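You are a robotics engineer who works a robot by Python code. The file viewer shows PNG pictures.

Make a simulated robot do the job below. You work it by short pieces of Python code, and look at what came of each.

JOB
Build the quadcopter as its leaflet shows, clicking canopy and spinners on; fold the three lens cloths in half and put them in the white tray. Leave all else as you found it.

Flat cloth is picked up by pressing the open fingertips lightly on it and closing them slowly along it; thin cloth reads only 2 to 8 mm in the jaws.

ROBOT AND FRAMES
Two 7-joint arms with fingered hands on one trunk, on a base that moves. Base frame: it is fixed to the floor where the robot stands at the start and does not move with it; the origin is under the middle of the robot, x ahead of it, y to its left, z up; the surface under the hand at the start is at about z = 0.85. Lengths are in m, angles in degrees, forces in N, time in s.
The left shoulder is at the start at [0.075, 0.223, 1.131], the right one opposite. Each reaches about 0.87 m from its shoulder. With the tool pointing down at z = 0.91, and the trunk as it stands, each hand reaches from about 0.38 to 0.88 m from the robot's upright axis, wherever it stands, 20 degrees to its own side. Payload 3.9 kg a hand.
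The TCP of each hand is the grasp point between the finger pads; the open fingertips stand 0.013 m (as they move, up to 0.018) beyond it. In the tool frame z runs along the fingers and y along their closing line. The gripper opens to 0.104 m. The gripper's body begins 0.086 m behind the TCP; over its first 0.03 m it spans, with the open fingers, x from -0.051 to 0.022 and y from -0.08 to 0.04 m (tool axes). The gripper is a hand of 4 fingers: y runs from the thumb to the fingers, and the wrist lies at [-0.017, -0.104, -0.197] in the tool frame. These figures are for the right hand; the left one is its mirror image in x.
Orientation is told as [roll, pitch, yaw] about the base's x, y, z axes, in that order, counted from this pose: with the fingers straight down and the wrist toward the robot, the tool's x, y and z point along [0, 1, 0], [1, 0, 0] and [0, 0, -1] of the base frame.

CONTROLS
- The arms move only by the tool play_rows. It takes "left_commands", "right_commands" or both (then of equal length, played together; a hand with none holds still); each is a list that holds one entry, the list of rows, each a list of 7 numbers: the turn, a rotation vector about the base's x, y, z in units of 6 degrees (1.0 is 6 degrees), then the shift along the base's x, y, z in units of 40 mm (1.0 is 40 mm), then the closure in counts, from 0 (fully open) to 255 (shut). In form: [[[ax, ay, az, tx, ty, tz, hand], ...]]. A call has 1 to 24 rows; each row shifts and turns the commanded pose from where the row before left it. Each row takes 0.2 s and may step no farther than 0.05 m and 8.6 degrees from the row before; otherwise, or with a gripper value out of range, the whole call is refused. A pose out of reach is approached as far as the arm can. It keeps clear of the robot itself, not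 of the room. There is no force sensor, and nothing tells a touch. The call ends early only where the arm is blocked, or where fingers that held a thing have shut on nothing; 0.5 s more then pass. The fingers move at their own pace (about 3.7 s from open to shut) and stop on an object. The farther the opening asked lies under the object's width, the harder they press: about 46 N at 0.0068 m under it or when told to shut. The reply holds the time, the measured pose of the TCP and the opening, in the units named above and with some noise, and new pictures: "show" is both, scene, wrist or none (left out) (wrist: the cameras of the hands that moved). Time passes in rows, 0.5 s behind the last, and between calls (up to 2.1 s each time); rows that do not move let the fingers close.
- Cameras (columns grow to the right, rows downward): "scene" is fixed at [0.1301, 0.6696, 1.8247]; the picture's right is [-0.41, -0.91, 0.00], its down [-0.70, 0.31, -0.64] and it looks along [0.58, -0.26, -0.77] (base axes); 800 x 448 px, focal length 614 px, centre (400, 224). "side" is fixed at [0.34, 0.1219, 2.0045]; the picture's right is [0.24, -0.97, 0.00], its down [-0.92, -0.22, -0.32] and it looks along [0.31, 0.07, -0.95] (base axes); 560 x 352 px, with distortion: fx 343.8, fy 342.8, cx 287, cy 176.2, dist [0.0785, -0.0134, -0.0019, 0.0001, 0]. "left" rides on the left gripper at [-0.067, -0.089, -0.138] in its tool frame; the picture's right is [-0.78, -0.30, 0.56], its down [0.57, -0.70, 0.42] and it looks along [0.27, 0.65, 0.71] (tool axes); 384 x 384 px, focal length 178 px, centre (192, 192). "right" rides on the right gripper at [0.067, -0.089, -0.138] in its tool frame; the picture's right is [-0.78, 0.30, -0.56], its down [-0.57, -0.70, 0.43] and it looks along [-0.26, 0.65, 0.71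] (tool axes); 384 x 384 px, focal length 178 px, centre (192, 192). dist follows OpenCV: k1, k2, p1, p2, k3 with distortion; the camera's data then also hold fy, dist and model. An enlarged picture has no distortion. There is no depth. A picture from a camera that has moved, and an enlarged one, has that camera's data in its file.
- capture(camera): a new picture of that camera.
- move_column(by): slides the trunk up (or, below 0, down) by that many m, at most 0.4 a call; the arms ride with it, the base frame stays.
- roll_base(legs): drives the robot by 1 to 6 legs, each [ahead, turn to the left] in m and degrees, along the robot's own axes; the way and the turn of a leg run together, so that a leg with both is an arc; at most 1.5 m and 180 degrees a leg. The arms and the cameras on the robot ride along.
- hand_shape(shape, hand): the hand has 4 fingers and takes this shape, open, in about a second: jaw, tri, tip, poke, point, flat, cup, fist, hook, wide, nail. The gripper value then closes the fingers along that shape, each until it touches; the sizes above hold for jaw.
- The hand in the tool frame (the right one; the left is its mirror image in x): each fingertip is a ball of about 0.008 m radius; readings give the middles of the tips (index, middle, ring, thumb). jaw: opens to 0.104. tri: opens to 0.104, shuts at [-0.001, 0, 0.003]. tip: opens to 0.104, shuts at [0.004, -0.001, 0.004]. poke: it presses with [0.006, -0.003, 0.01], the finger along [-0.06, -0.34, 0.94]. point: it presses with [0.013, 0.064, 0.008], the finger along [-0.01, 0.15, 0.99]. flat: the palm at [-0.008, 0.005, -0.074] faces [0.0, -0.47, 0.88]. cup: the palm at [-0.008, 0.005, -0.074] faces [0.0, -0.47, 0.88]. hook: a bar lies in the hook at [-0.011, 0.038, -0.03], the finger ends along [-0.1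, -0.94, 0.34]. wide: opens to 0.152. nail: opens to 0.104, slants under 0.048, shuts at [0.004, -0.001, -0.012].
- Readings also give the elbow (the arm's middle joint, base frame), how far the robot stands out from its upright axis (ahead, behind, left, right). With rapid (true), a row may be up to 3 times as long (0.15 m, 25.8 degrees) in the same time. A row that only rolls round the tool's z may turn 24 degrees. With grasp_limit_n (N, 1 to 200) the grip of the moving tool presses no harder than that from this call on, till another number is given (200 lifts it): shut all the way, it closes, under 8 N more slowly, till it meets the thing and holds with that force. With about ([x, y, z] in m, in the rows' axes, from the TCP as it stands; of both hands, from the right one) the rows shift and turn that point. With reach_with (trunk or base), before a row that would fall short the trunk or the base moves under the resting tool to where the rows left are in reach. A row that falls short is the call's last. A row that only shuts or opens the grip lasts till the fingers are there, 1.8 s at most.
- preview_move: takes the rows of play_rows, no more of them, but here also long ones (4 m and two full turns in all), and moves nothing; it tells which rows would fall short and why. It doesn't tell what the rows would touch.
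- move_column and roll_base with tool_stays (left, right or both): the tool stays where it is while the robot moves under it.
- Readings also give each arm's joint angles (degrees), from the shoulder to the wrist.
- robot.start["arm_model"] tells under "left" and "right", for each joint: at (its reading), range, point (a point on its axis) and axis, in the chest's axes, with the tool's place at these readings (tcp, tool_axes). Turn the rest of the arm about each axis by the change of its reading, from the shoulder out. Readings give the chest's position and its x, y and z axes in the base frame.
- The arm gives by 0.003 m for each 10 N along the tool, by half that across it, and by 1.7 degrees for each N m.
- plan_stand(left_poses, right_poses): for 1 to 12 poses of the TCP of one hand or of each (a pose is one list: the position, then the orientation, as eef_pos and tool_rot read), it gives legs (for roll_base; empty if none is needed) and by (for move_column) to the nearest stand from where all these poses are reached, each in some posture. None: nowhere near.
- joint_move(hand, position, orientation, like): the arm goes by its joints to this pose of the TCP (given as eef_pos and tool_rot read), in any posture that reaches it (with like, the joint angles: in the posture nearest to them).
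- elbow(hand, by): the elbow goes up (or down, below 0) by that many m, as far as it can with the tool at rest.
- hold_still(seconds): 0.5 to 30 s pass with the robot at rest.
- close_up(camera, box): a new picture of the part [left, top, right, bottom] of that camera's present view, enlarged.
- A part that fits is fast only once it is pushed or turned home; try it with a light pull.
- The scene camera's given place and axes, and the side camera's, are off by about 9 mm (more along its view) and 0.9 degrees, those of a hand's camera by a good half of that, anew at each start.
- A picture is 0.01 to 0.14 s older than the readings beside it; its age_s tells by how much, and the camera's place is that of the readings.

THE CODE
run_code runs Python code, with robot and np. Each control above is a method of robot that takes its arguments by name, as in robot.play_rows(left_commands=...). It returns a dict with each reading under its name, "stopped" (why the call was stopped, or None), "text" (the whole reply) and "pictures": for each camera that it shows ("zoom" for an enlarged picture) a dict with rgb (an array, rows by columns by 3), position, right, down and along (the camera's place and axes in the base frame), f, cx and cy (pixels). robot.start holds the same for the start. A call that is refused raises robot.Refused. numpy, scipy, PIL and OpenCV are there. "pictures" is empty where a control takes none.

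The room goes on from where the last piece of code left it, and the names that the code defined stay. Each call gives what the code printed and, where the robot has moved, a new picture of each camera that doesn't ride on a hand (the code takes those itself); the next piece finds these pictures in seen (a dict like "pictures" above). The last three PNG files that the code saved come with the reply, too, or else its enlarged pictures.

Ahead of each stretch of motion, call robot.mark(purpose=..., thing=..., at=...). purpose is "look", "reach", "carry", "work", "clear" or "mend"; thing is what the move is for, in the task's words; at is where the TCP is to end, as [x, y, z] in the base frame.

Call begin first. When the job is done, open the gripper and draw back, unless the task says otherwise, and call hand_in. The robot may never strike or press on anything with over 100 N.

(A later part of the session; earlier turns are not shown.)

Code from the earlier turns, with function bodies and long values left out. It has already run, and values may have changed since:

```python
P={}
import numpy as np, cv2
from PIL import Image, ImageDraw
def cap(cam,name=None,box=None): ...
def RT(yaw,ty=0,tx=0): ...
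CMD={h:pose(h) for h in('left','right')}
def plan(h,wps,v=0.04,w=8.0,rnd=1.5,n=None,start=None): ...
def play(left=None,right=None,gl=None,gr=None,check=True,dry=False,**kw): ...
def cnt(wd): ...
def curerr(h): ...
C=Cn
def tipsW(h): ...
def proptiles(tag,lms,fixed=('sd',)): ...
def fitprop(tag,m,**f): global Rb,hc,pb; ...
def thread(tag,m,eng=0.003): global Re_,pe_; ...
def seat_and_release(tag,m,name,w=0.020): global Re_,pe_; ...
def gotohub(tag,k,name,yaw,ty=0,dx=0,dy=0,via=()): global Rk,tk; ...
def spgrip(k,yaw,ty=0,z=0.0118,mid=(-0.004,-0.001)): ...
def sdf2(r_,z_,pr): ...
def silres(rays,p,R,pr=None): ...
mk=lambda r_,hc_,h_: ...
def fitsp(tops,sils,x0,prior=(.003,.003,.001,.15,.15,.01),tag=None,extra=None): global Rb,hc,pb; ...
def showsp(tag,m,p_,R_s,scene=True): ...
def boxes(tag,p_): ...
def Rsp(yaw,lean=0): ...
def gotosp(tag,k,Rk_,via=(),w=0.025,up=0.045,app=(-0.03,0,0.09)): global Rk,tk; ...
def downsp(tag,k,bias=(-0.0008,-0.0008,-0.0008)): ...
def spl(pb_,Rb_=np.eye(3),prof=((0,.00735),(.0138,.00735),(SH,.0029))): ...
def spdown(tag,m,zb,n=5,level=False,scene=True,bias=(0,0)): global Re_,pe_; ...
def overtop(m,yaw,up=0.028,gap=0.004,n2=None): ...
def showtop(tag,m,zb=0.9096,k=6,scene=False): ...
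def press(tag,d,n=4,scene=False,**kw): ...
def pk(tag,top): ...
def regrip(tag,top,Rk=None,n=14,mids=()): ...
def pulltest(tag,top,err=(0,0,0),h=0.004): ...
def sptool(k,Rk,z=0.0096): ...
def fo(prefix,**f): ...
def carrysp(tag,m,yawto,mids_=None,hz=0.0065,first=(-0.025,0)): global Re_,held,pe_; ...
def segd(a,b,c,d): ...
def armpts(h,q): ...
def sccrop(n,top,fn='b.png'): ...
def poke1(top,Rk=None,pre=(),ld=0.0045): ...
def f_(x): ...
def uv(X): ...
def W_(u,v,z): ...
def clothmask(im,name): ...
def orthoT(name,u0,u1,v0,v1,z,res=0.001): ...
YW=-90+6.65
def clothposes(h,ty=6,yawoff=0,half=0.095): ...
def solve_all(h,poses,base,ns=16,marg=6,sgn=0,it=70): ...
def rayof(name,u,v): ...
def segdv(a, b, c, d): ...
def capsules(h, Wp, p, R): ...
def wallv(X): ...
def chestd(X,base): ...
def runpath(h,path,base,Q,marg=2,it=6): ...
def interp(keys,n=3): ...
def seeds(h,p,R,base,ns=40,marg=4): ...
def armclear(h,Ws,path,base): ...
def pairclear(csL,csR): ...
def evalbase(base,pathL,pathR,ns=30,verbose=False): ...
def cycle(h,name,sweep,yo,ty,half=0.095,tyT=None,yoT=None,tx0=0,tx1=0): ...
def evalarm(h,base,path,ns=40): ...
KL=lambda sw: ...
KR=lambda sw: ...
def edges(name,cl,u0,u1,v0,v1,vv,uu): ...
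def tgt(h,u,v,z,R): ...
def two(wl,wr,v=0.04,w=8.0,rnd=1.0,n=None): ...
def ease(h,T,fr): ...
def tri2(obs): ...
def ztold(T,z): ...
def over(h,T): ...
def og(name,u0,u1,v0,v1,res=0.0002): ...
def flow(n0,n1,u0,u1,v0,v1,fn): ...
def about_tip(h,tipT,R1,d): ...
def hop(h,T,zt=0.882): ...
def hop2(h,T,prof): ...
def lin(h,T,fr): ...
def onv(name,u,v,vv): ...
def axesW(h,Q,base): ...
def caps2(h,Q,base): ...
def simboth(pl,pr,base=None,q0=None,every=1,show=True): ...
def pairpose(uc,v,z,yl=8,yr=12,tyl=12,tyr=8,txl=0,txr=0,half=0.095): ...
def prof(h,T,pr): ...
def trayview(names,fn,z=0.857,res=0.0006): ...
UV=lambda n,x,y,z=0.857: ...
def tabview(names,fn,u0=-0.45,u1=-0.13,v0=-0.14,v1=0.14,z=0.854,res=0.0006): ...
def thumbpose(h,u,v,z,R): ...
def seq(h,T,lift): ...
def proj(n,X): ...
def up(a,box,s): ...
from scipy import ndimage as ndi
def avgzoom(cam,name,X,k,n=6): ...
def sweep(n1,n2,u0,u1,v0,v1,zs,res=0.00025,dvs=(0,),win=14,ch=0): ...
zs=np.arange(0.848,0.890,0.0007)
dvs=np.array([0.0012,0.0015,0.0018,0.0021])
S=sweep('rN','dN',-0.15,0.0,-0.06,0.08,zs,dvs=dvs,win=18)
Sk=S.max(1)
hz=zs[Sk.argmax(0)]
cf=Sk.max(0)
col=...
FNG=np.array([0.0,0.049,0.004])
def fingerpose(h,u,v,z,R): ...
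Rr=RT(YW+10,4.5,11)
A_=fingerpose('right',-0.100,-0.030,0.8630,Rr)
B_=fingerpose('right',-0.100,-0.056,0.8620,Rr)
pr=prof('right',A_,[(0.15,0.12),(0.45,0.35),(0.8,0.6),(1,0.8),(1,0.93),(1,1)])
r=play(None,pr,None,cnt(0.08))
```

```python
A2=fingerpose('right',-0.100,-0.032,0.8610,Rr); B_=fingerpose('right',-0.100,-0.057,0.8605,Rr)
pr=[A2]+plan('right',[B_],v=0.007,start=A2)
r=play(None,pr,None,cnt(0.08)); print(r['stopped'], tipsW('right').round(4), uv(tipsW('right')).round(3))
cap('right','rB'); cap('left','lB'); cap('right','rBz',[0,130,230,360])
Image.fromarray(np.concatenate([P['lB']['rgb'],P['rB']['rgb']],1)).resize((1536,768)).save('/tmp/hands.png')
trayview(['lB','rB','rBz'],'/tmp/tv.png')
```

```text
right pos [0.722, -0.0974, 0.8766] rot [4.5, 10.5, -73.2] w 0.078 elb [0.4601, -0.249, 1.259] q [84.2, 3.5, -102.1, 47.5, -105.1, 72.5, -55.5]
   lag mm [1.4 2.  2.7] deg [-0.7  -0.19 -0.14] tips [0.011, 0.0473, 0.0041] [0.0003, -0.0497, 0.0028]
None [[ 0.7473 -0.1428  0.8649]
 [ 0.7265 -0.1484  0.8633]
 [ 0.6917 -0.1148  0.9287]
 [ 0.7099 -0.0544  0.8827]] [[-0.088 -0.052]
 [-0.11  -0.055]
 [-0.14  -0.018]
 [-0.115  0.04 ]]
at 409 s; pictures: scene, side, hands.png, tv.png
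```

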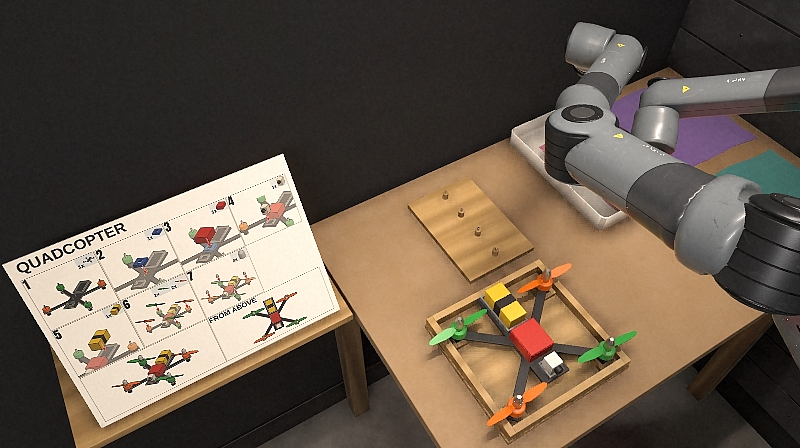

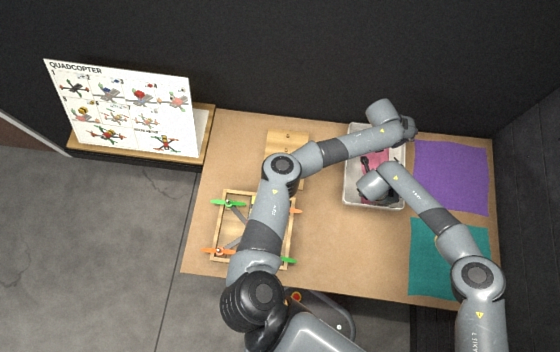

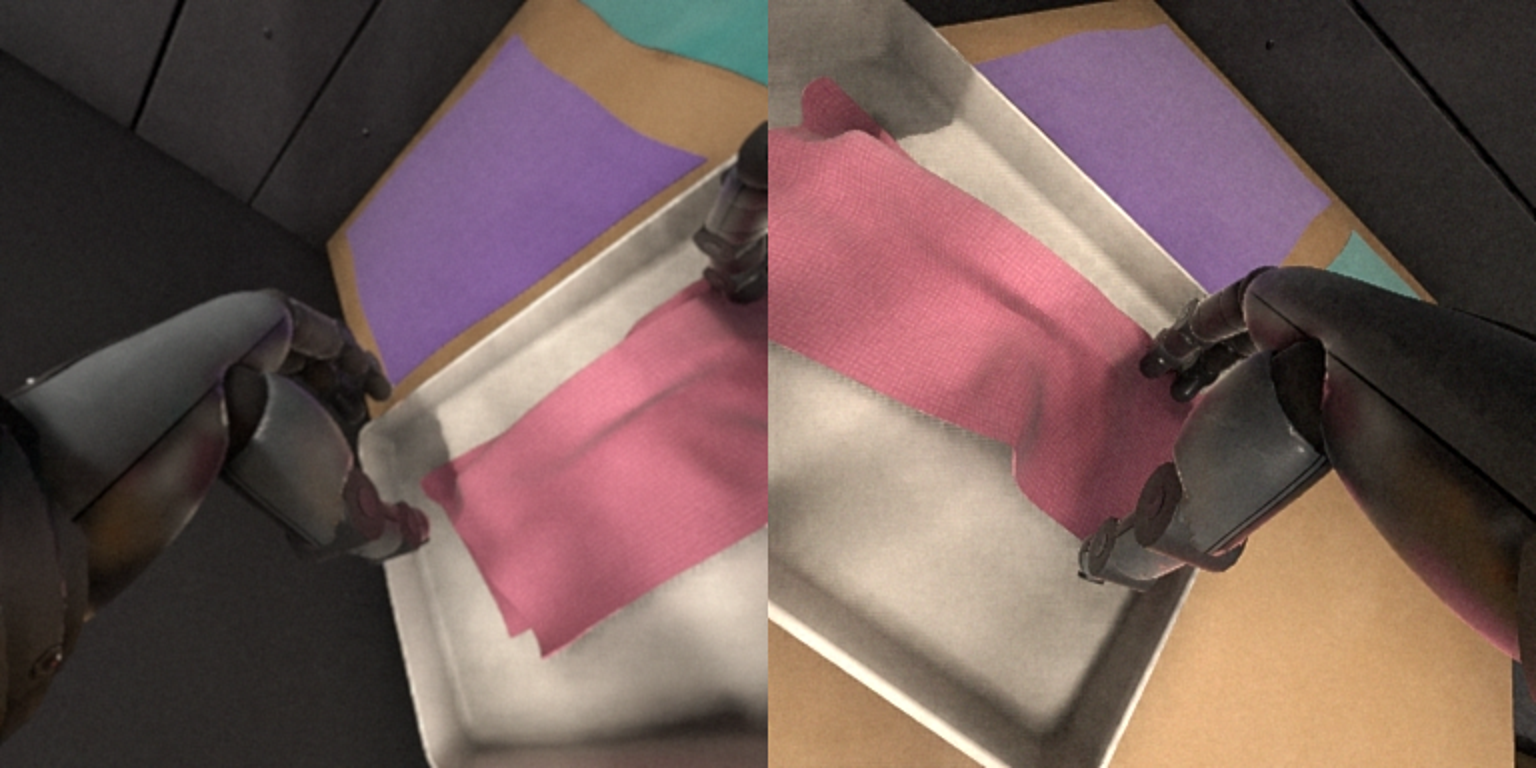

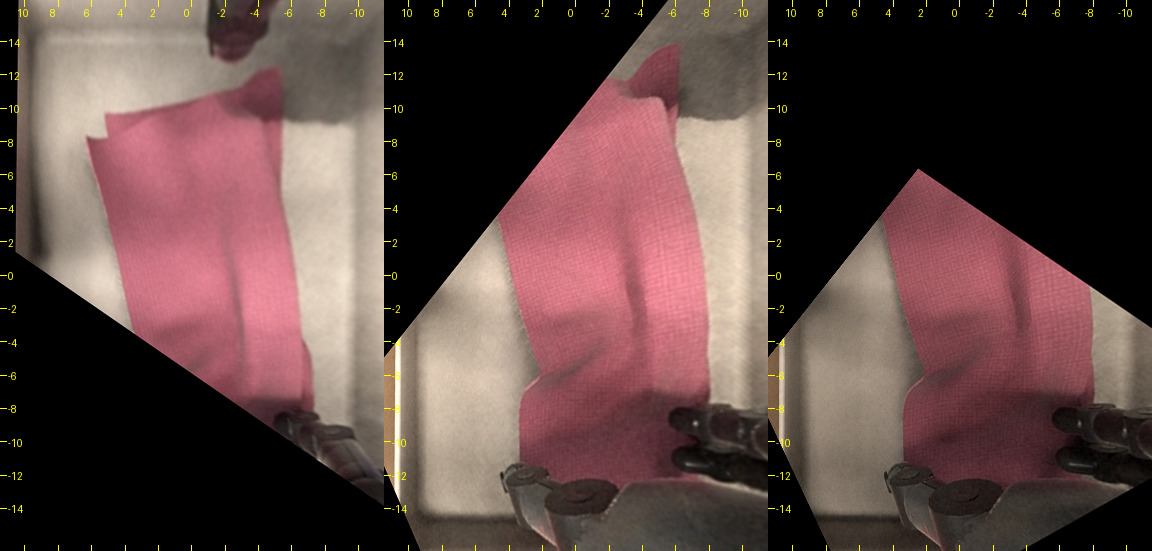

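```python
tabview(['d245','d246','d247'],'/tmp/a.png',v0=-0.08,v1=0.22)
tabview(['l246','r246','r247'],'/tmp/b.png',v0=-0.08,v1=0.22)
Image.fromarray(np.concatenate([up(P['r248']['rgb'],[60,60,260,260],4),up(P['r249']['rgb'],[60,60,260,260],4)],1)).save('/tmp/c.png')
```

```text
at 409 s; pictures: a.png, b.png, c.png
```

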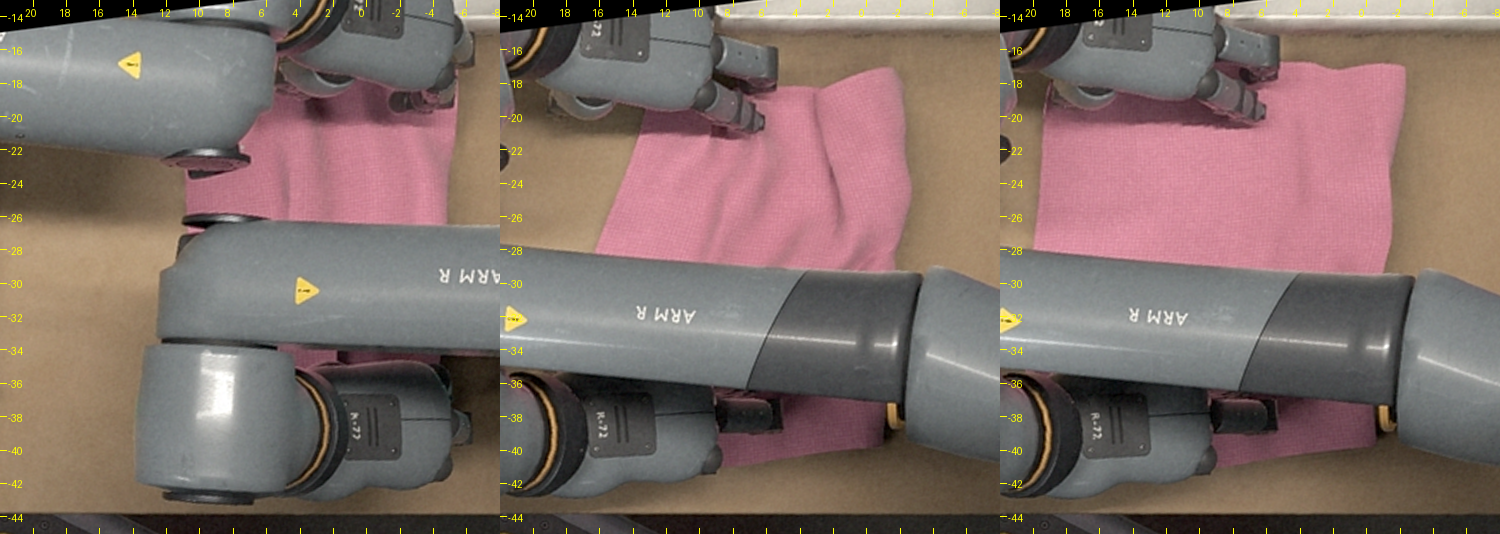

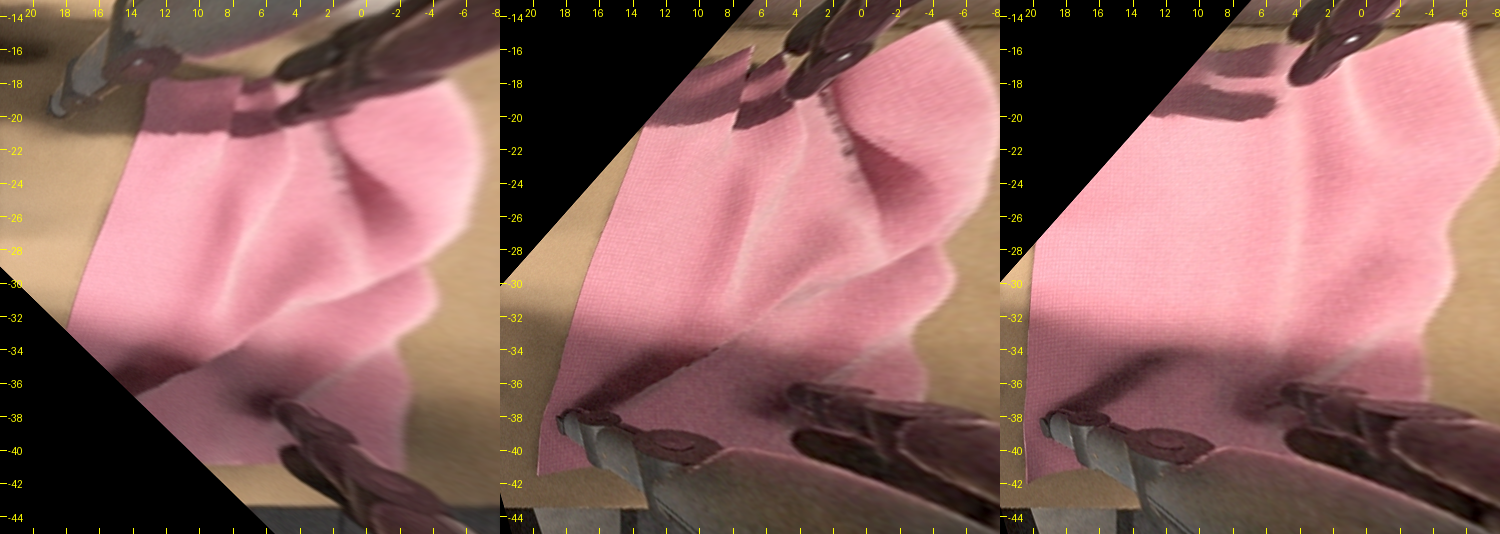

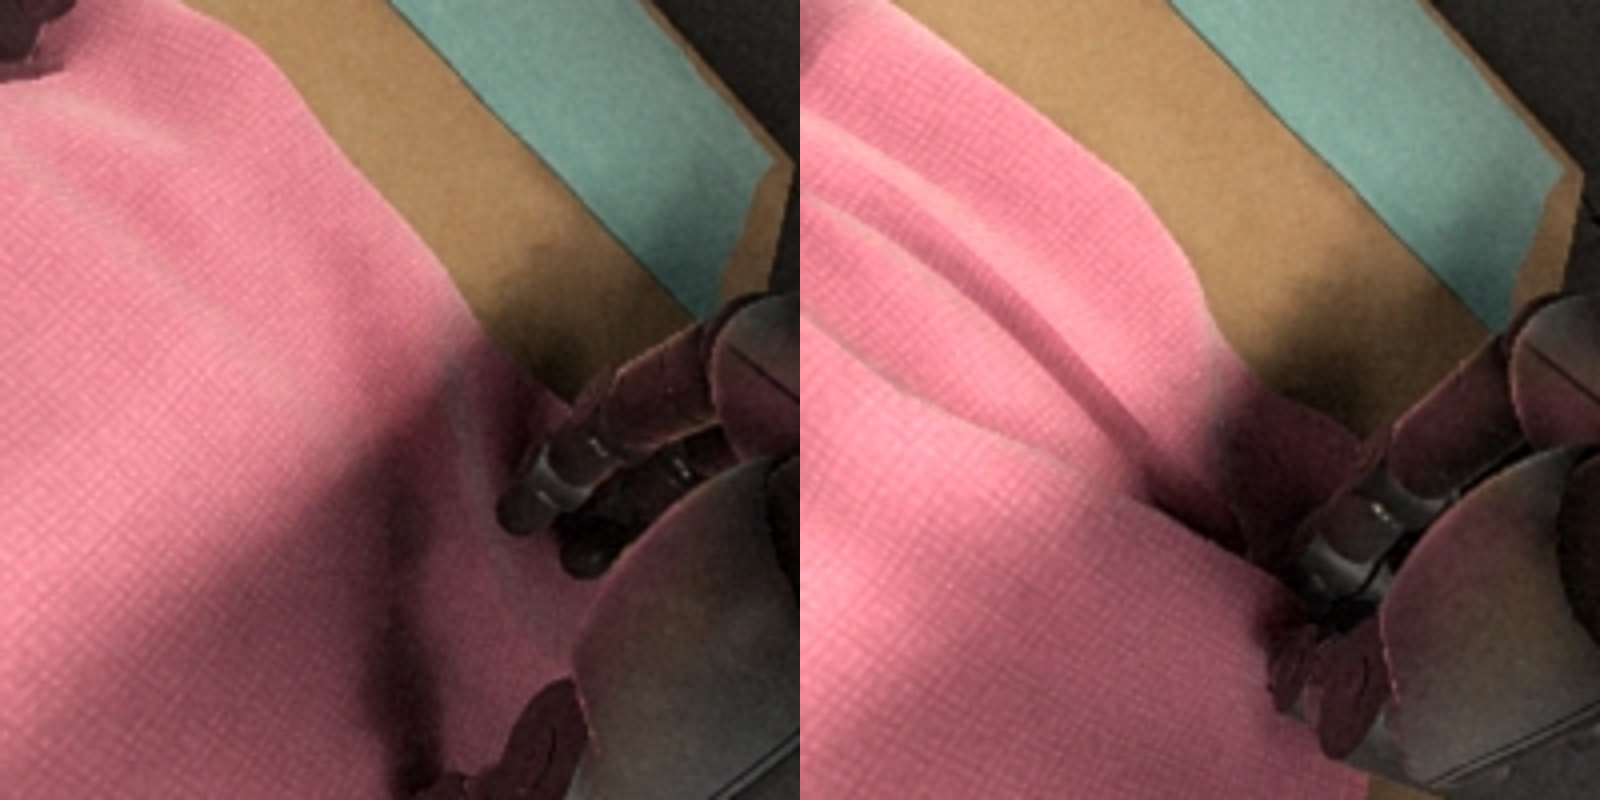

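```python
avgzoom('right','st0',W_(-0.075,0.0,0.858),2.2,n=4)
T1=tgt('right',-0.115,-0.005,0.915,RT(YW+10,5,8))
pr=prof('right',T1,[(0,0.2),(0.3,0.6),(0.8,0.9),(1,1)])
robot.mark(purpose='clear',thing='pink lens cloth',at=[float(x) for x in T1[0]])
simboth([CMD['left']]*len(pr),pr,show=False)
r=play(None,pr,None,cnt(0.08)); print(r['stopped'])
avgzoom('right','st1',W_(-0.075,0.0,0.858),2.4,n=4); cap('right','rB'); cap('left','lB')
Image.fromarray(np.concatenate([P['st0']['rgb'],P['st1']['rgb']],1)).resize((1536,768)).save('/tmp/hands.png')
trayview(['lB','rB','st1'],'/tmp/tv.png')
print(uv(np.array(C('st0')['position'])),C('st0')['position'],uv(np.array(C('st1')['position'])),C('st1')['position'])
```

```text
min pair 0.020 wallL 0.055 wallR 0.213 ok True True
right pos [0.7157, -0.0939, 0.9128] rot [5.0, 8.4, -73.0] w 0.078 elb [0.464, -0.2581, 1.2871] q [89.1, 6.6, -101.6, 55.7, -104.8, 76.3, -51.3]
   lag mm [ 1.7  0.7 -2.3] deg [0.16 0.07 0.06] tips [0.011, 0.0465, 0.0041] [0.0003, -0.0497, 0.0028]
None
[[-0.068   0.0571]] [ 0.7549 -0.032   1.0304] [[-0.0761  0.0671]] [ 0.7457 -0.0231  1.0649]
at 410 s; pictures: scene, side, hands.png, tv.png
```

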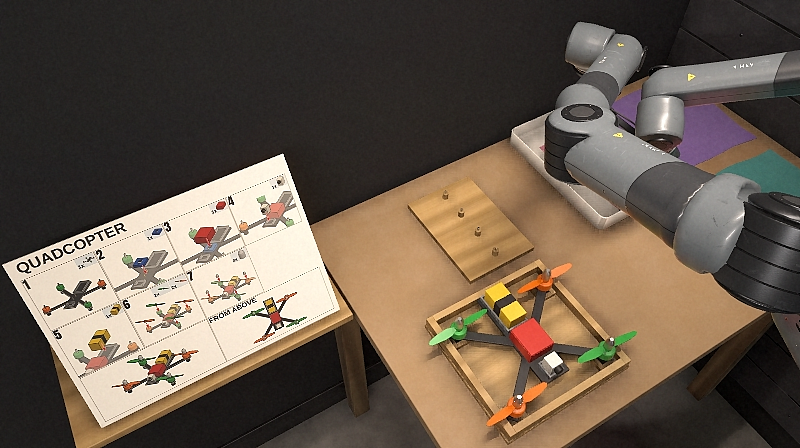

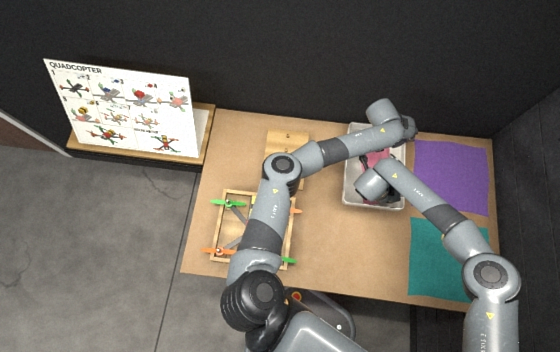

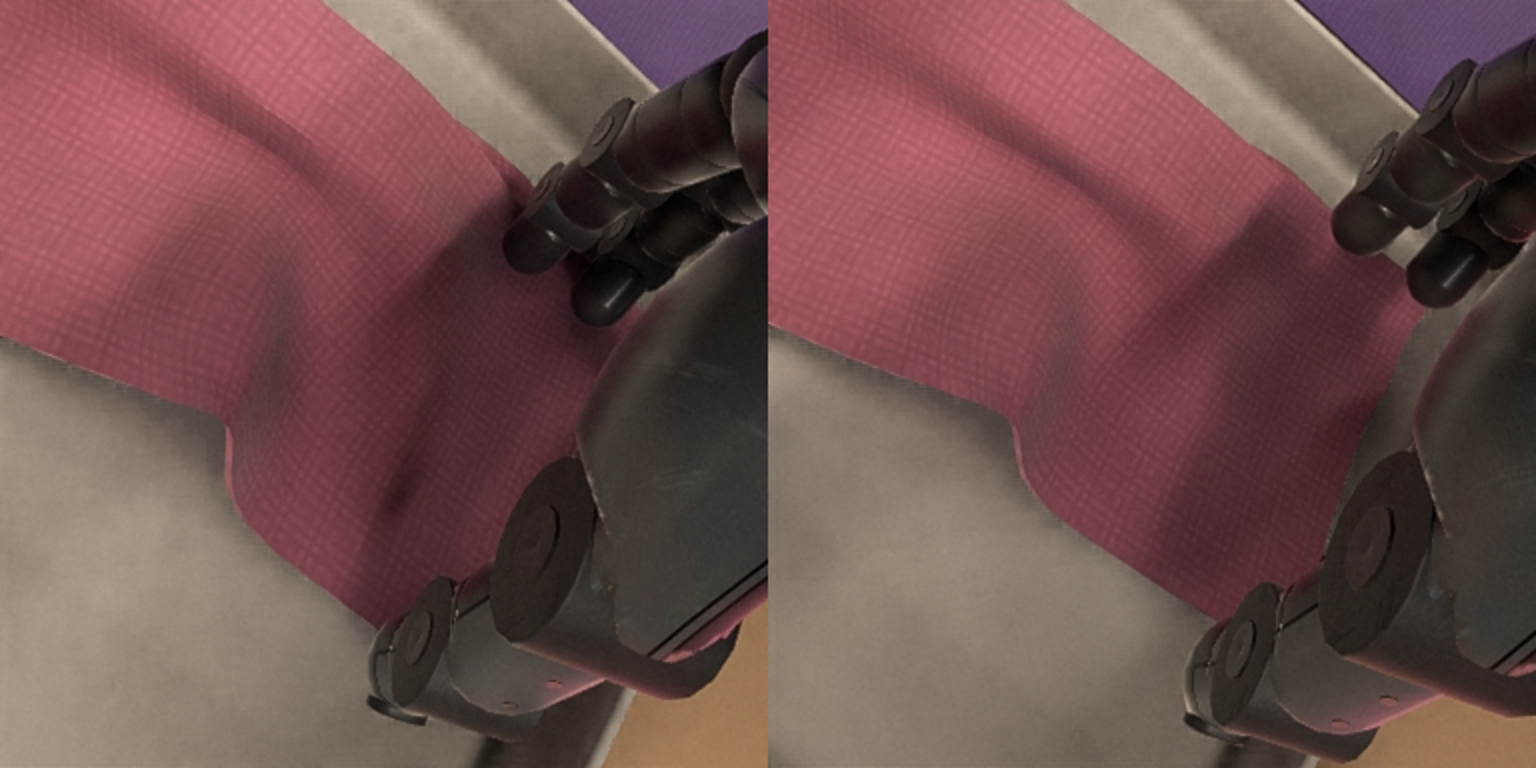

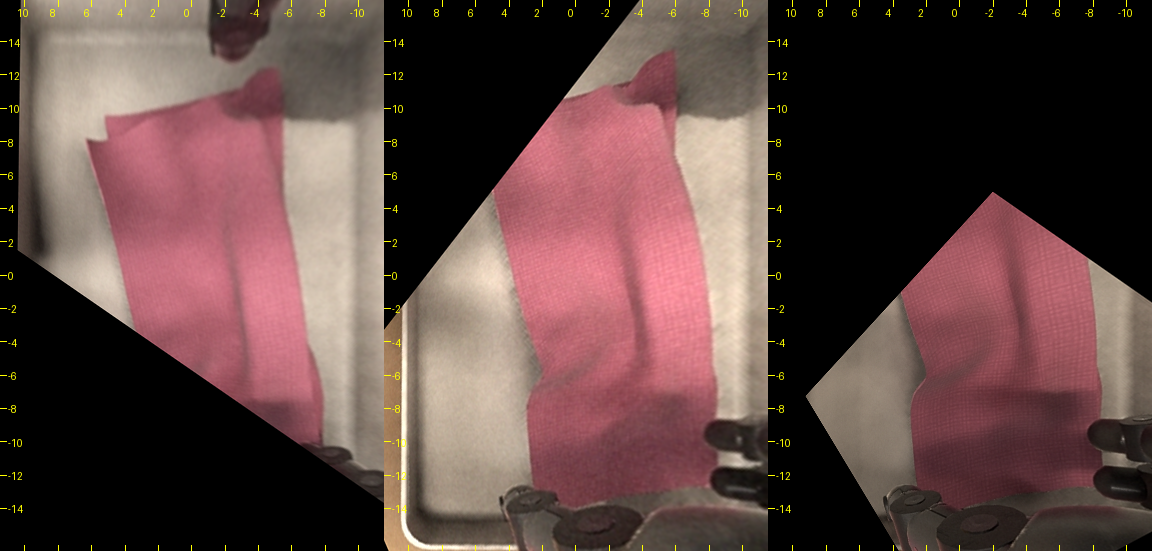

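```python
TL=tgt('left',-0.015,-0.03,0.94,RT(YW+4,6,1)); TR=tgt('right',-0.205,-0.02,0.93,RT(YW+7,3,4))
pl=prof('left',TL,[(0.05,0.05),(0.25,0.25),(0.55,0.55),(0.85,0.85),(1,1)]); pr=prof('right',TR,[(0.05,0.6),(0.25,1),(0.55,1),(0.85,1),(1,1)])
simboth(pl,pr,show=False)
robot.mark(purpose='reach',thing='teal lens cloth',at=[float(x) for x in TR[0]])
r=play(pl,pr,cnt(0.08),cnt(0.08)); print(r['stopped'])
avgzoom('right','st2',W_(-0.075,-0.02,0.858),2.4,n=4); avgzoom('left','st2l',W_(-0.075,-0.02,0.858),2.4,n=4); cap('right','rB'); cap('left','lB')
Image.fromarray(np.concatenate([P['st2l']['rgb'],P['st2']['rgb']],1)).resize((1536,768)).save('/tmp/hands.png')
trayview(['lB','rB','st2'],'/tmp/tv.png')
print(uv(np.array(C('st2')['position'])),C('st2')['position'],uv(np.array(C('st2l')['position'])),C('st2l')['position'])
```

```text
min pair 0.021 wallL 0.060 wallR 0.173 ok True True
left pos [0.819, -0.1085, 0.9408] rot [5.6, 0.2, -78.8] w 0.0772 elb [0.5811, 0.262, 1.2171] q [55.1, 49.3, -65.9, 86.8, 76.9, -42.0, -16.4]
   lag mm [0.  0.2 0.4] deg [ 0.29 -0.1  -0.24] tips [-0.0119, 0.0465, 0.0043] [0.0005, -0.0479, 0.0034]
right pos [0.6273, -0.1195, 0.9279] rot [3.3, 4.5, -75.9] w 0.078 elb [0.46, -0.2979, 1.3229] q [93.5, 16.3, -104.5, 81.1, -105.2, 82.7, -34.6]
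   lag mm [ 1.2  0.8 -2. ] deg [ 0.37 -0.23  0.13] tips [0.011, 0.0465, 0.0041] [0.0003, -0.0497, 0.0028]
None
[[-0.1608  0.0615]] [ 0.6622 -0.0384  1.0738] [[-0.1022  0.0543]] [ 0.7213 -0.0387  1.0745]
at 412 s; pictures: scene, side, hands.png, tv.png
```

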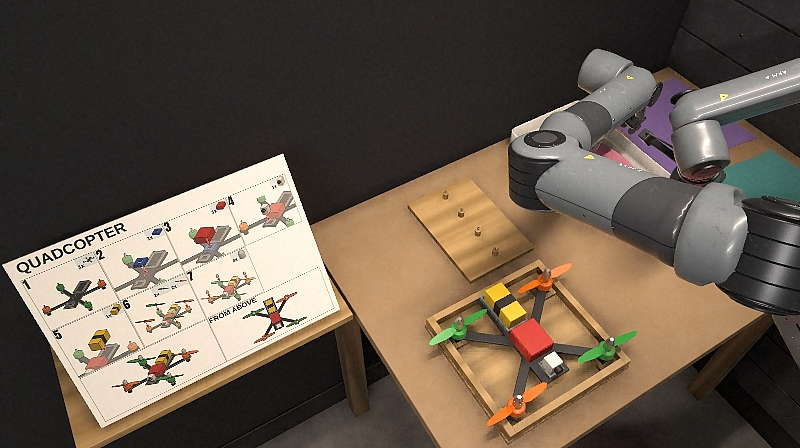

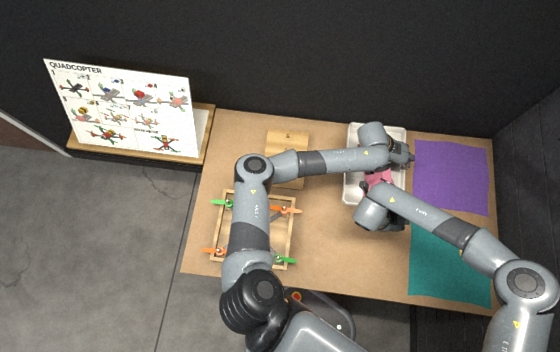

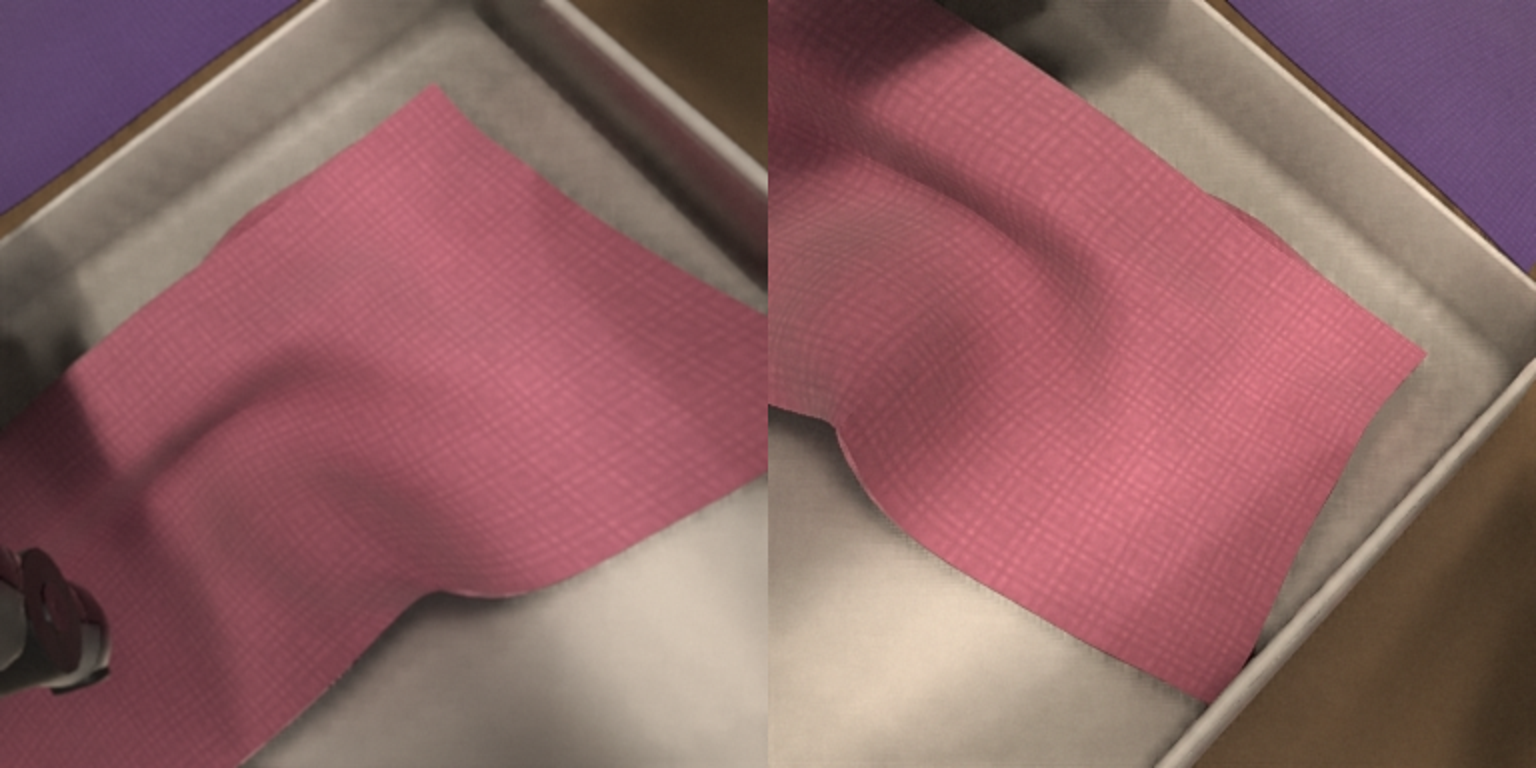

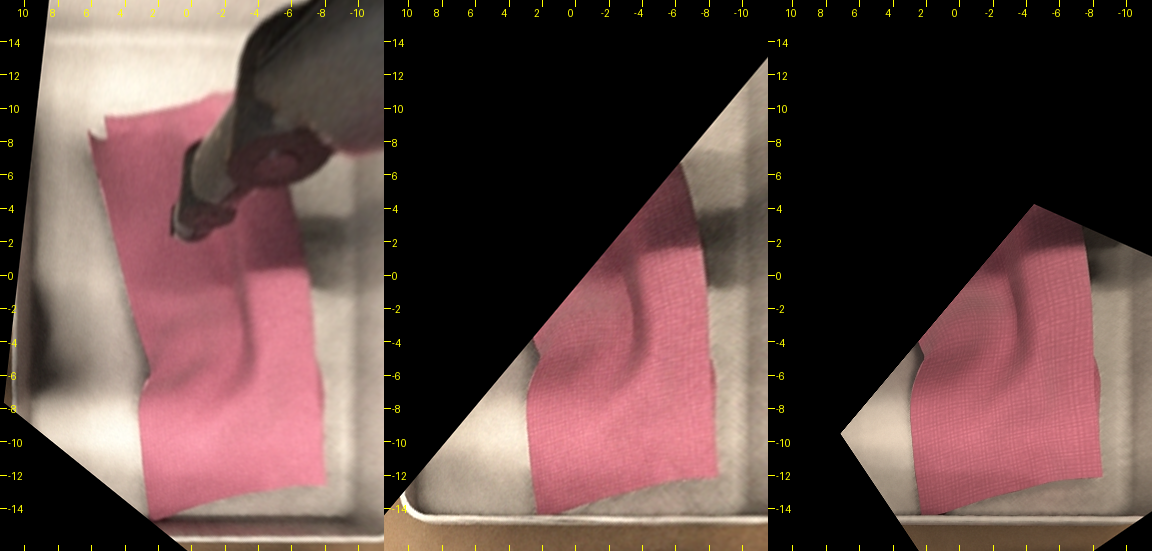

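```python
def sweep2(n1,n2,u0,u1,v0,v1,zs,res=0.0003,dvs=(0,),win=10):
    def hp(im):
        g=np.log(im.astype(float).sum(2)+10); return np.clip(ndi.gaussian_filter(g,0.8)-ndi.gaussian_filter(g,4),-0.06,0.06)
    S=[]; f=lambda x:ndi.gaussian_filter(x,win)
    for z in zs:
        a=hp(orthoT(n1,u0,u1,v0,v1,z,res)[0]); b0=hp(orthoT(n2,u0,u1,v0,v1,z,res)[0]); row=[]; aa=f(a*a)
        for dv in dvs:
            b_=ndi.shift(b0,(0,dv/res),order=1); row.append((f(a*b_)/np.sqrt(aa*f(b_*b_)+1e-12))[::3,::3])
        S.append(row)
    return np.array(S)
zs=np.arange(0.850,0.885,0.0005); dvs=np.arange(-0.0018,0.00181,0.0003)
S=sweep2('st1','st2',-0.15,0.03,-0.09,0.05,zs,dvs=dvs)
reg=S[:,:,100:160,40:130].max(0).mean((1,2)); print(dict(zip(dvs.round(4).tolist(),reg.round(2).tolist())))
k=int(np.argmax(reg)); Sk=S[:,max(0,k-1):k+2].max(1); hz=zs[Sk.argmax(0)]; cf=Sk.max(0)
col=cv2.applyColorMap(np.clip((hz-0.852)/0.025*255,0,255).astype('uint8'),cv2.COLORMAP_TURBO)[...,::-1]*(cf>0.5)[...,None]
im=orthoT('st2',-0.15,0.03,-0.09,0.05,0.86,0.0003)[0]
Image.fromarray(np.concatenate([im,np.array(Image.fromarray(col.astype('uint8')).resize((im.shape[1],im.shape[0]),0))],1)).save('/tmp/a.png')
def table(hz,cf,u1,v1,us_,vs_,st=0.0009,th=0.55):
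    print('      '+' '.join('%5.0f'%(v*1000) for v in vs_))
    for u in us_:
        i=int((u1-u)/st)
        print('%5.0f '%(u*1000)+' '.join(('%5.1f'%((hz[i,int((v1-v)/st)]-0.85)*1000) if cf[i,int((v1-v)/st)]>th else '    .') for v in vs_))
table(hz,cf,0.03,0.05,np.arange(0.02,-0.14,-0.01),np.arange(0.03,-0.085,-0.01))
```

```text
{-0.0018: 0.41, -0.0015: 0.3, -0.0012: 0.18, -0.0009: 0.14, -0.0006: 0.23, -0.0003: 0.4, -0.0: 0.55, 0.0003: 0.62, 0.0006: 0.52, 0.0009: 0.35, 0.0012: 0.22, 0.0015: 0.2, 0.0018: 0.26}
         30    20    10    -0   -10   -20   -30   -40   -50   -60   -70   -80
   20     .     .     .     .     .     .     .  35.0   3.5     .     .     .
   10     .     .     .     .     .     .     .     .  12.0     .     .     .
    0     .     .     .     .     .   5.5     .  25.5  12.5  13.5     .     .
  -10     .     .     .     .     .  13.0  10.0  17.5  13.0  14.5     .     .
  -20     .     .     .     .     .  15.5  17.5  33.5  20.5  15.0  14.5     .
  -30     .     .     .     .     .  20.0  19.0  33.5  20.5  21.0  26.5     .
  -40     .     .     .  28.0     .  20.0  19.0  32.5  34.0  34.0  28.0     .
  -50     .     .  29.5     .     .  15.5     .     .     .  31.5  29.5     .
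  -60     .  31.0     .     .  12.0  14.0     .  35.0  32.5  27.5  24.5  19.0
  -70     .     .     .  10.0  10.0     .     .     .     .     .  30.5  17.5
  -80     .   9.5   9.0   9.5  11.5     .     .     .     .  25.0   5.5  14.0
  -90   9.0   8.5   8.5  10.5  15.0  16.5     .     .     .  19.5   8.5     .
 -100   8.5   8.5   9.0  10.5  11.5  12.0  11.5  13.5  16.0  18.0     .     .
 -110   8.5   8.5   9.0   9.5   9.5   9.5   9.5     .  18.0  18.0  13.5   0.5
 -120     .   9.0   9.0   9.0   9.0   9.5  10.0     .  19.0  18.5     .     .
 -130     .     .   9.0   9.0   9.5  10.0     .     .     .     .     .     .
at 412 s; pictures: a.png
```

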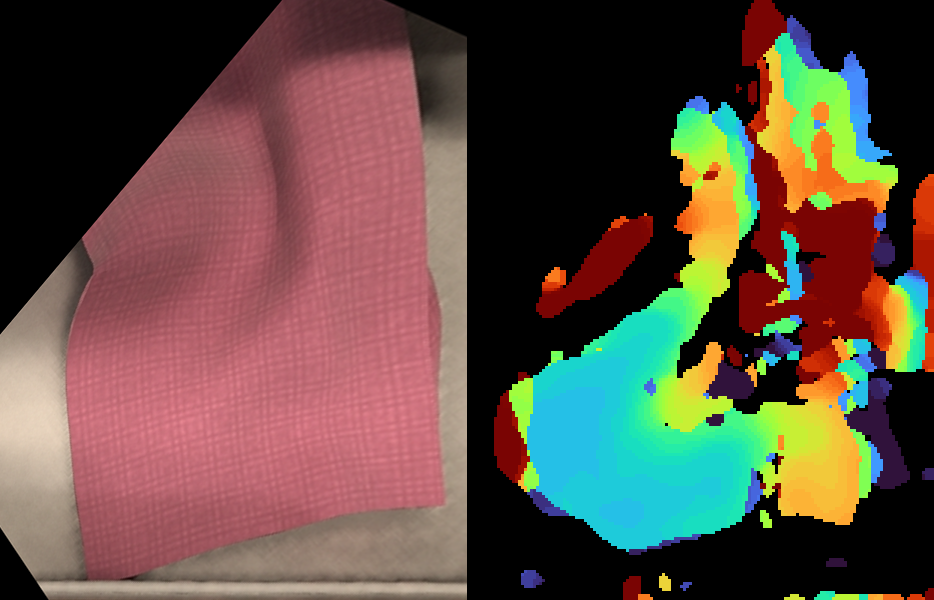

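```python
Rr=RT(YW+10,3,-1); Rl=RT(YW+6,7,-2)
D0=ztold(tgt('right',-0.110,-0.008,0.86,Rr),0.8638); D1=ztold(tgt('right',-0.106,0.028,0.86,Rr),0.8636)
HL=tgt('left',0.088,-0.03,0.915,Rl)
pr=hop2('right',D0,[(0.12,0.066),(0.4,0.066),(0.7,0.06),(0.92,0.045),(1,0.025),(1,0.009),(1,0.002),(1,0)])
pl=prof('left',HL,[(0.15,0),(0.45,0),(0.75,0.2),(0.95,0.5),(1,0.8),(1,1),(1,1),(1,1)])
simboth(pl,pr,every=2)
print(play(pl,pr,cnt(0.03),cnt(0.03),dry=True))
```

```text
0 L [ 0.002 -0.027  0.94 ] [ 56  48 -65  83  79 -42 -20] True w 0.125 | R [  94   15 -104   78 -105   83  -37] True w 0.181 | pair 0.028
2 L [ 0.063 -0.027  0.936] [ 59  40 -62  63  90 -43 -36] True w 0.065 | R [  92    6 -104   61 -106   83  -46] True w 0.221 | pair 0.037
4 L [ 0.089 -0.027  0.921] [ 61  33 -59  48  95 -44 -47] True w 0.040 | R [  87   -3 -106   44 -108   80  -52] True w 0.225 | pair 0.041
6 L [ 0.089 -0.027  0.916] [ 61  33 -59  47  95 -44 -48] True w 0.040 | R [  84   -6 -107   40 -109   78  -53] True w 0.225 | pair 0.049
7 L [ 0.089 -0.027  0.916] [ 61  33 -59  47  95 -44 -48] True w 0.040 | R [  84   -6 -107   39 -109   78  -53] True w 0.225 | pair 0.050
min pair 0.028 wallL 0.040 wallR 0.181 ok True True
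(8, 'every row is in reach\nleft fingertips at the last pose, as now bent (base frame): [[0.921, -0.146, 0.913], [0.942, -0.141, 0.916], [0.941, -0.083, 0.973], [0.91, -0.05, 0.911]]\nright fingertips at the last pose, as now bent (base frame): [[0.744, -0.139, 0.859], [0.724, -0.146, 0.858], [0.686, -0.099, 0.914], [0.706, -0.05, 0.858]]')
at 412 s; pictures: scene, side
```

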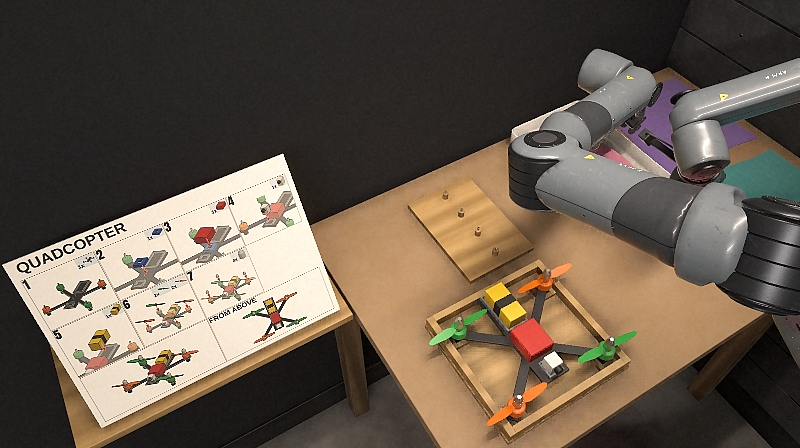

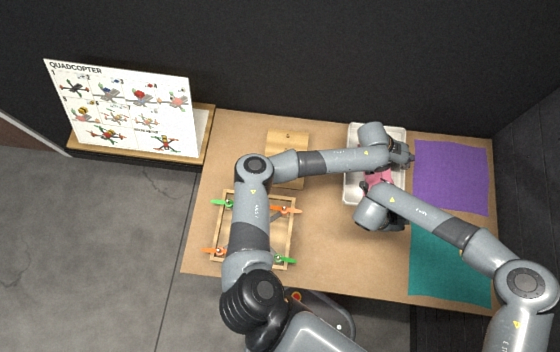

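```python
THB=np.array([0.0003,-0.024,0.003])
Rr=RT(YW+10,3,-7)
D0=thumbpose('right',-0.104,0.010,0.8605,Rr); D1=thumbpose('right',-0.101,0.046,0.8603,Rr)
print(uv(D0[0]),D0[0])
pr=hop2('right',D0,[(0.1,0.064),(0.32,0.064),(0.58,0.06),(0.82,0.052),(0.96,0.04),(1,0.026),(1,0.013),(1,0.004),(1,0)])
pr+=plan('right',[D1],v=0.009,start=D0)
pl=prof('left',HL,[(0.12,0),(0.36,0),(0.62,0.1),(0.85,0.35),(0.97,0.65),(1,0.9),(1,1)]); pl+=[pl[-1]]*(len(pr)-len(pl))
simboth(pl,pr,show=False)
robot.mark(purpose='mend',thing='pink lens cloth',at=[float(x) for x in D1[0]])
r=play(pl,pr,cnt(0.03),cnt(0.03)); print(r['stopped'], tipsW('right').round(4), uv(tipsW('right')).round(3))
cap('right','rB'); cap('left','lB'); cap('right','rBz',[0,100,230,330])
Image.fromarray(np.concatenate([P['lB']['rgb'],P['rB']['rgb']],1)).resize((1536,768)).save('/tmp/hands.png')
trayview(['lB','rB','rBz'],'/tmp/tv.png')
```

```text
[[-0.1015 -0.0096]] [ 0.7294 -0.1022  0.8663]
min pair 0.027 wallL 0.040 wallR 0.182 ok True True
Traceback (most recent call last):
  File "code277", line 10, in <module>
    r=play(pl,pr,cnt(0.03),cnt(0.03)); print(r['stopped'], tipsW('right').round(4), uv(tipsW('right')).round(3))
  File "code27", line 42, in play
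    if not t.startswith('every'): raise RuntimeError(t)
                                  ^^^^^^^^^^^^^^^^^^^^^
RuntimeError: right hand would fall short: row 13, 14 (row 13: the arm would meet the robot's body; short by 0.008 m and 0.0 degrees; the last pose is in reach with the trunk moved by -0.35 m; with reach_with the robot looks for a place from which the rows are in reach)
left fingertips at the last pose, as now bent (base frame): [[0.921, -0.146, 0.913], [0.942, -0.141, 0.916], [0.941, -0.083, 0.973], [0.91, -0.05, 0.911]]
right fingertips at the last pose, as now bent (base frame): [[0.753, -0.107, 0.867], [0.733, -0.114, 0.866], [0.694, -0.062, 0.916], [0.715, -0.019, 0.856]]
at 412 s; pictures: scene, side
```

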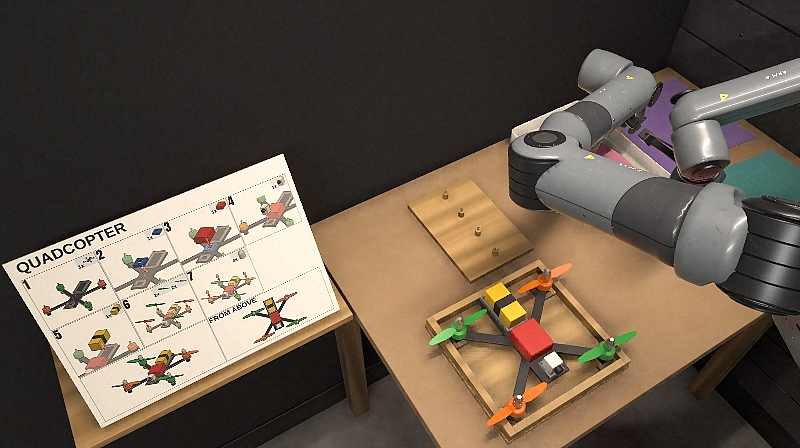

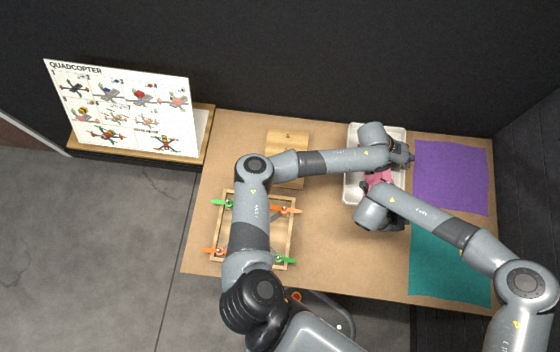

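```python
for tx in (-2,1,4):
    Rr=RT(YW+10,3,tx)
    D0=ztold(tgt('right',-0.101,-0.009,0.86,Rr),0.8642+0.024*abs(np.sin(np.radians(tx)))); D1=ztold(tgt('right',-0.099,0.026,0.86,Rr),D0[0][2])
    pr=hop2('right',D0,[(0.1,0.064),(0.32,0.064),(0.58,0.06),(0.82,0.052),(0.96,0.04),(1,0.026),(1,0.013),(1,0.004),(1,0)])
    pr+=plan('right',[D1],v=0.009,start=D0)
    pl=prof('left',HL,[(0.12,0),(0.36,0),(0.62,0.1),(0.85,0.35),(0.97,0.65),(1,0.9),(1,1)]); pl+=[pl[-1]]*(len(pr)-len(pl))
    print(tx,play(pl,pr,cnt(0.03),cnt(0.03),dry=True)[1][:150])
```

```text
-2 every row is in reach
left fingertips at the last pose, as now bent (base frame): [[0.921, -0.146, 0.913], [0.942, -0.141, 0.916], [0.941, -0.083, 0.9
1 every row is in reach
left fingertips at the last pose, as now bent (base frame): [[0.921, -0.146, 0.913], [0.942, -0.141, 0.916], [0.941, -0.083, 0.9
4 every row is in reach
left fingertips at the last pose, as now bent (base frame): [[0.921, -0.146, 0.913], [0.942, -0.141, 0.916], [0.941, -0.083, 0.9
at 412 s; pictures: scene, side
```

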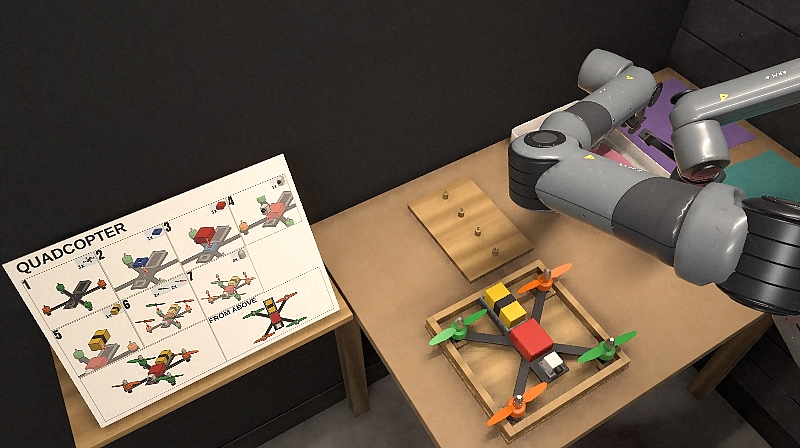

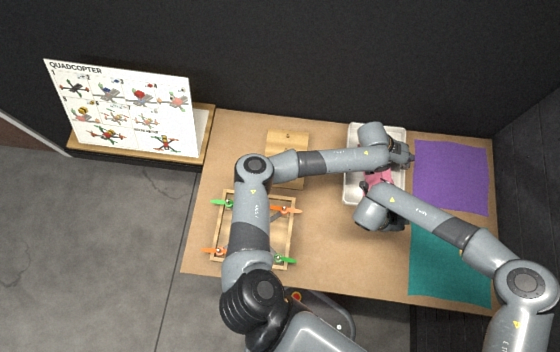

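```python
Rr=RT(YW+10,3,-2)
D0=ztold(tgt('right',-0.101,-0.009,0.86,Rr),0.8646); D1=ztold(tgt('right',-0.099,0.026,0.86,Rr),0.8644)
pr=hop2('right',D0,[(0.1,0.064),(0.32,0.064),(0.58,0.06),(0.82,0.052),(0.96,0.04),(1,0.026),(1,0.013),(1,0.004),(1,0)])
pr+=plan('right',[D1],v=0.009,start=D0)
pl=prof('left',HL,[(0.12,0),(0.36,0),(0.62,0.1),(0.85,0.35),(0.97,0.65),(1,0.9),(1,1)]); pl+=[pl[-1]]*(len(pr)-len(pl))
robot.mark(purpose='mend',thing='pink lens cloth',at=[float(x) for x in D1[0]])
r=play(pl,pr,cnt(0.03),cnt(0.03)); print(r['stopped'], tipsW('right').round(4), uv(tipsW('right')).round(3))
def look(tag='B',z=0.857):
    cap('right','r'+tag); cap('left','l'+tag); cap('right','r'+tag+'z',[0,100,230,330])
    Image.fromarray(np.concatenate([P['l'+tag]['rgb'],P['r'+tag]['rgb']],1)).resize((1536,768)).save('/tmp/hands.png')
    trayview(['l'+tag,'r'+tag,'r'+tag+'z'],'/tmp/tv.png',z=z)
look('C')
```

```text
left pos [0.9203, -0.0973, 0.9171] rot [6.4, -2.6, -76.7] w 0.0289 elb [0.5921, 0.1711, 1.208] q [61.3, 32.2, -59.1, 46.4, 94.8, -44.6, -48.4]
   lag mm [-0.1 -0.2  1.1] deg [ 0.24 -0.05 -0.13] tips [-0.0093, 0.0232, 0.004] [0.0008, -0.0231, 0.0029]
right pos [0.7279, -0.0628, 0.8678] rot [3.2, -1.4, -73.2] w 0.0289 elb [0.4371, -0.1711, 1.2091] q [74.4, -13.9, -81.0, 28.1, -138.7, 85.5, -60.7]
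   lag mm [1.8 0.3 3.4] deg [ 0.49 -0.1  -0.12] tips [0.0084, 0.0227, 0.0043] [0.0002, -0.0226, 0.0032]
None [[ 0.7437 -0.0872  0.8641]
 [ 0.7249 -0.0929  0.8633]
 [ 0.6953 -0.0698  0.9198]
 [ 0.7229 -0.0461  0.8634]] [[-0.086  0.004]
 [-0.105  0.   ]
 [-0.132  0.026]
 [-0.101  0.047]]
at 416 s; pictures: scene, side, hands.png, tv.png
```

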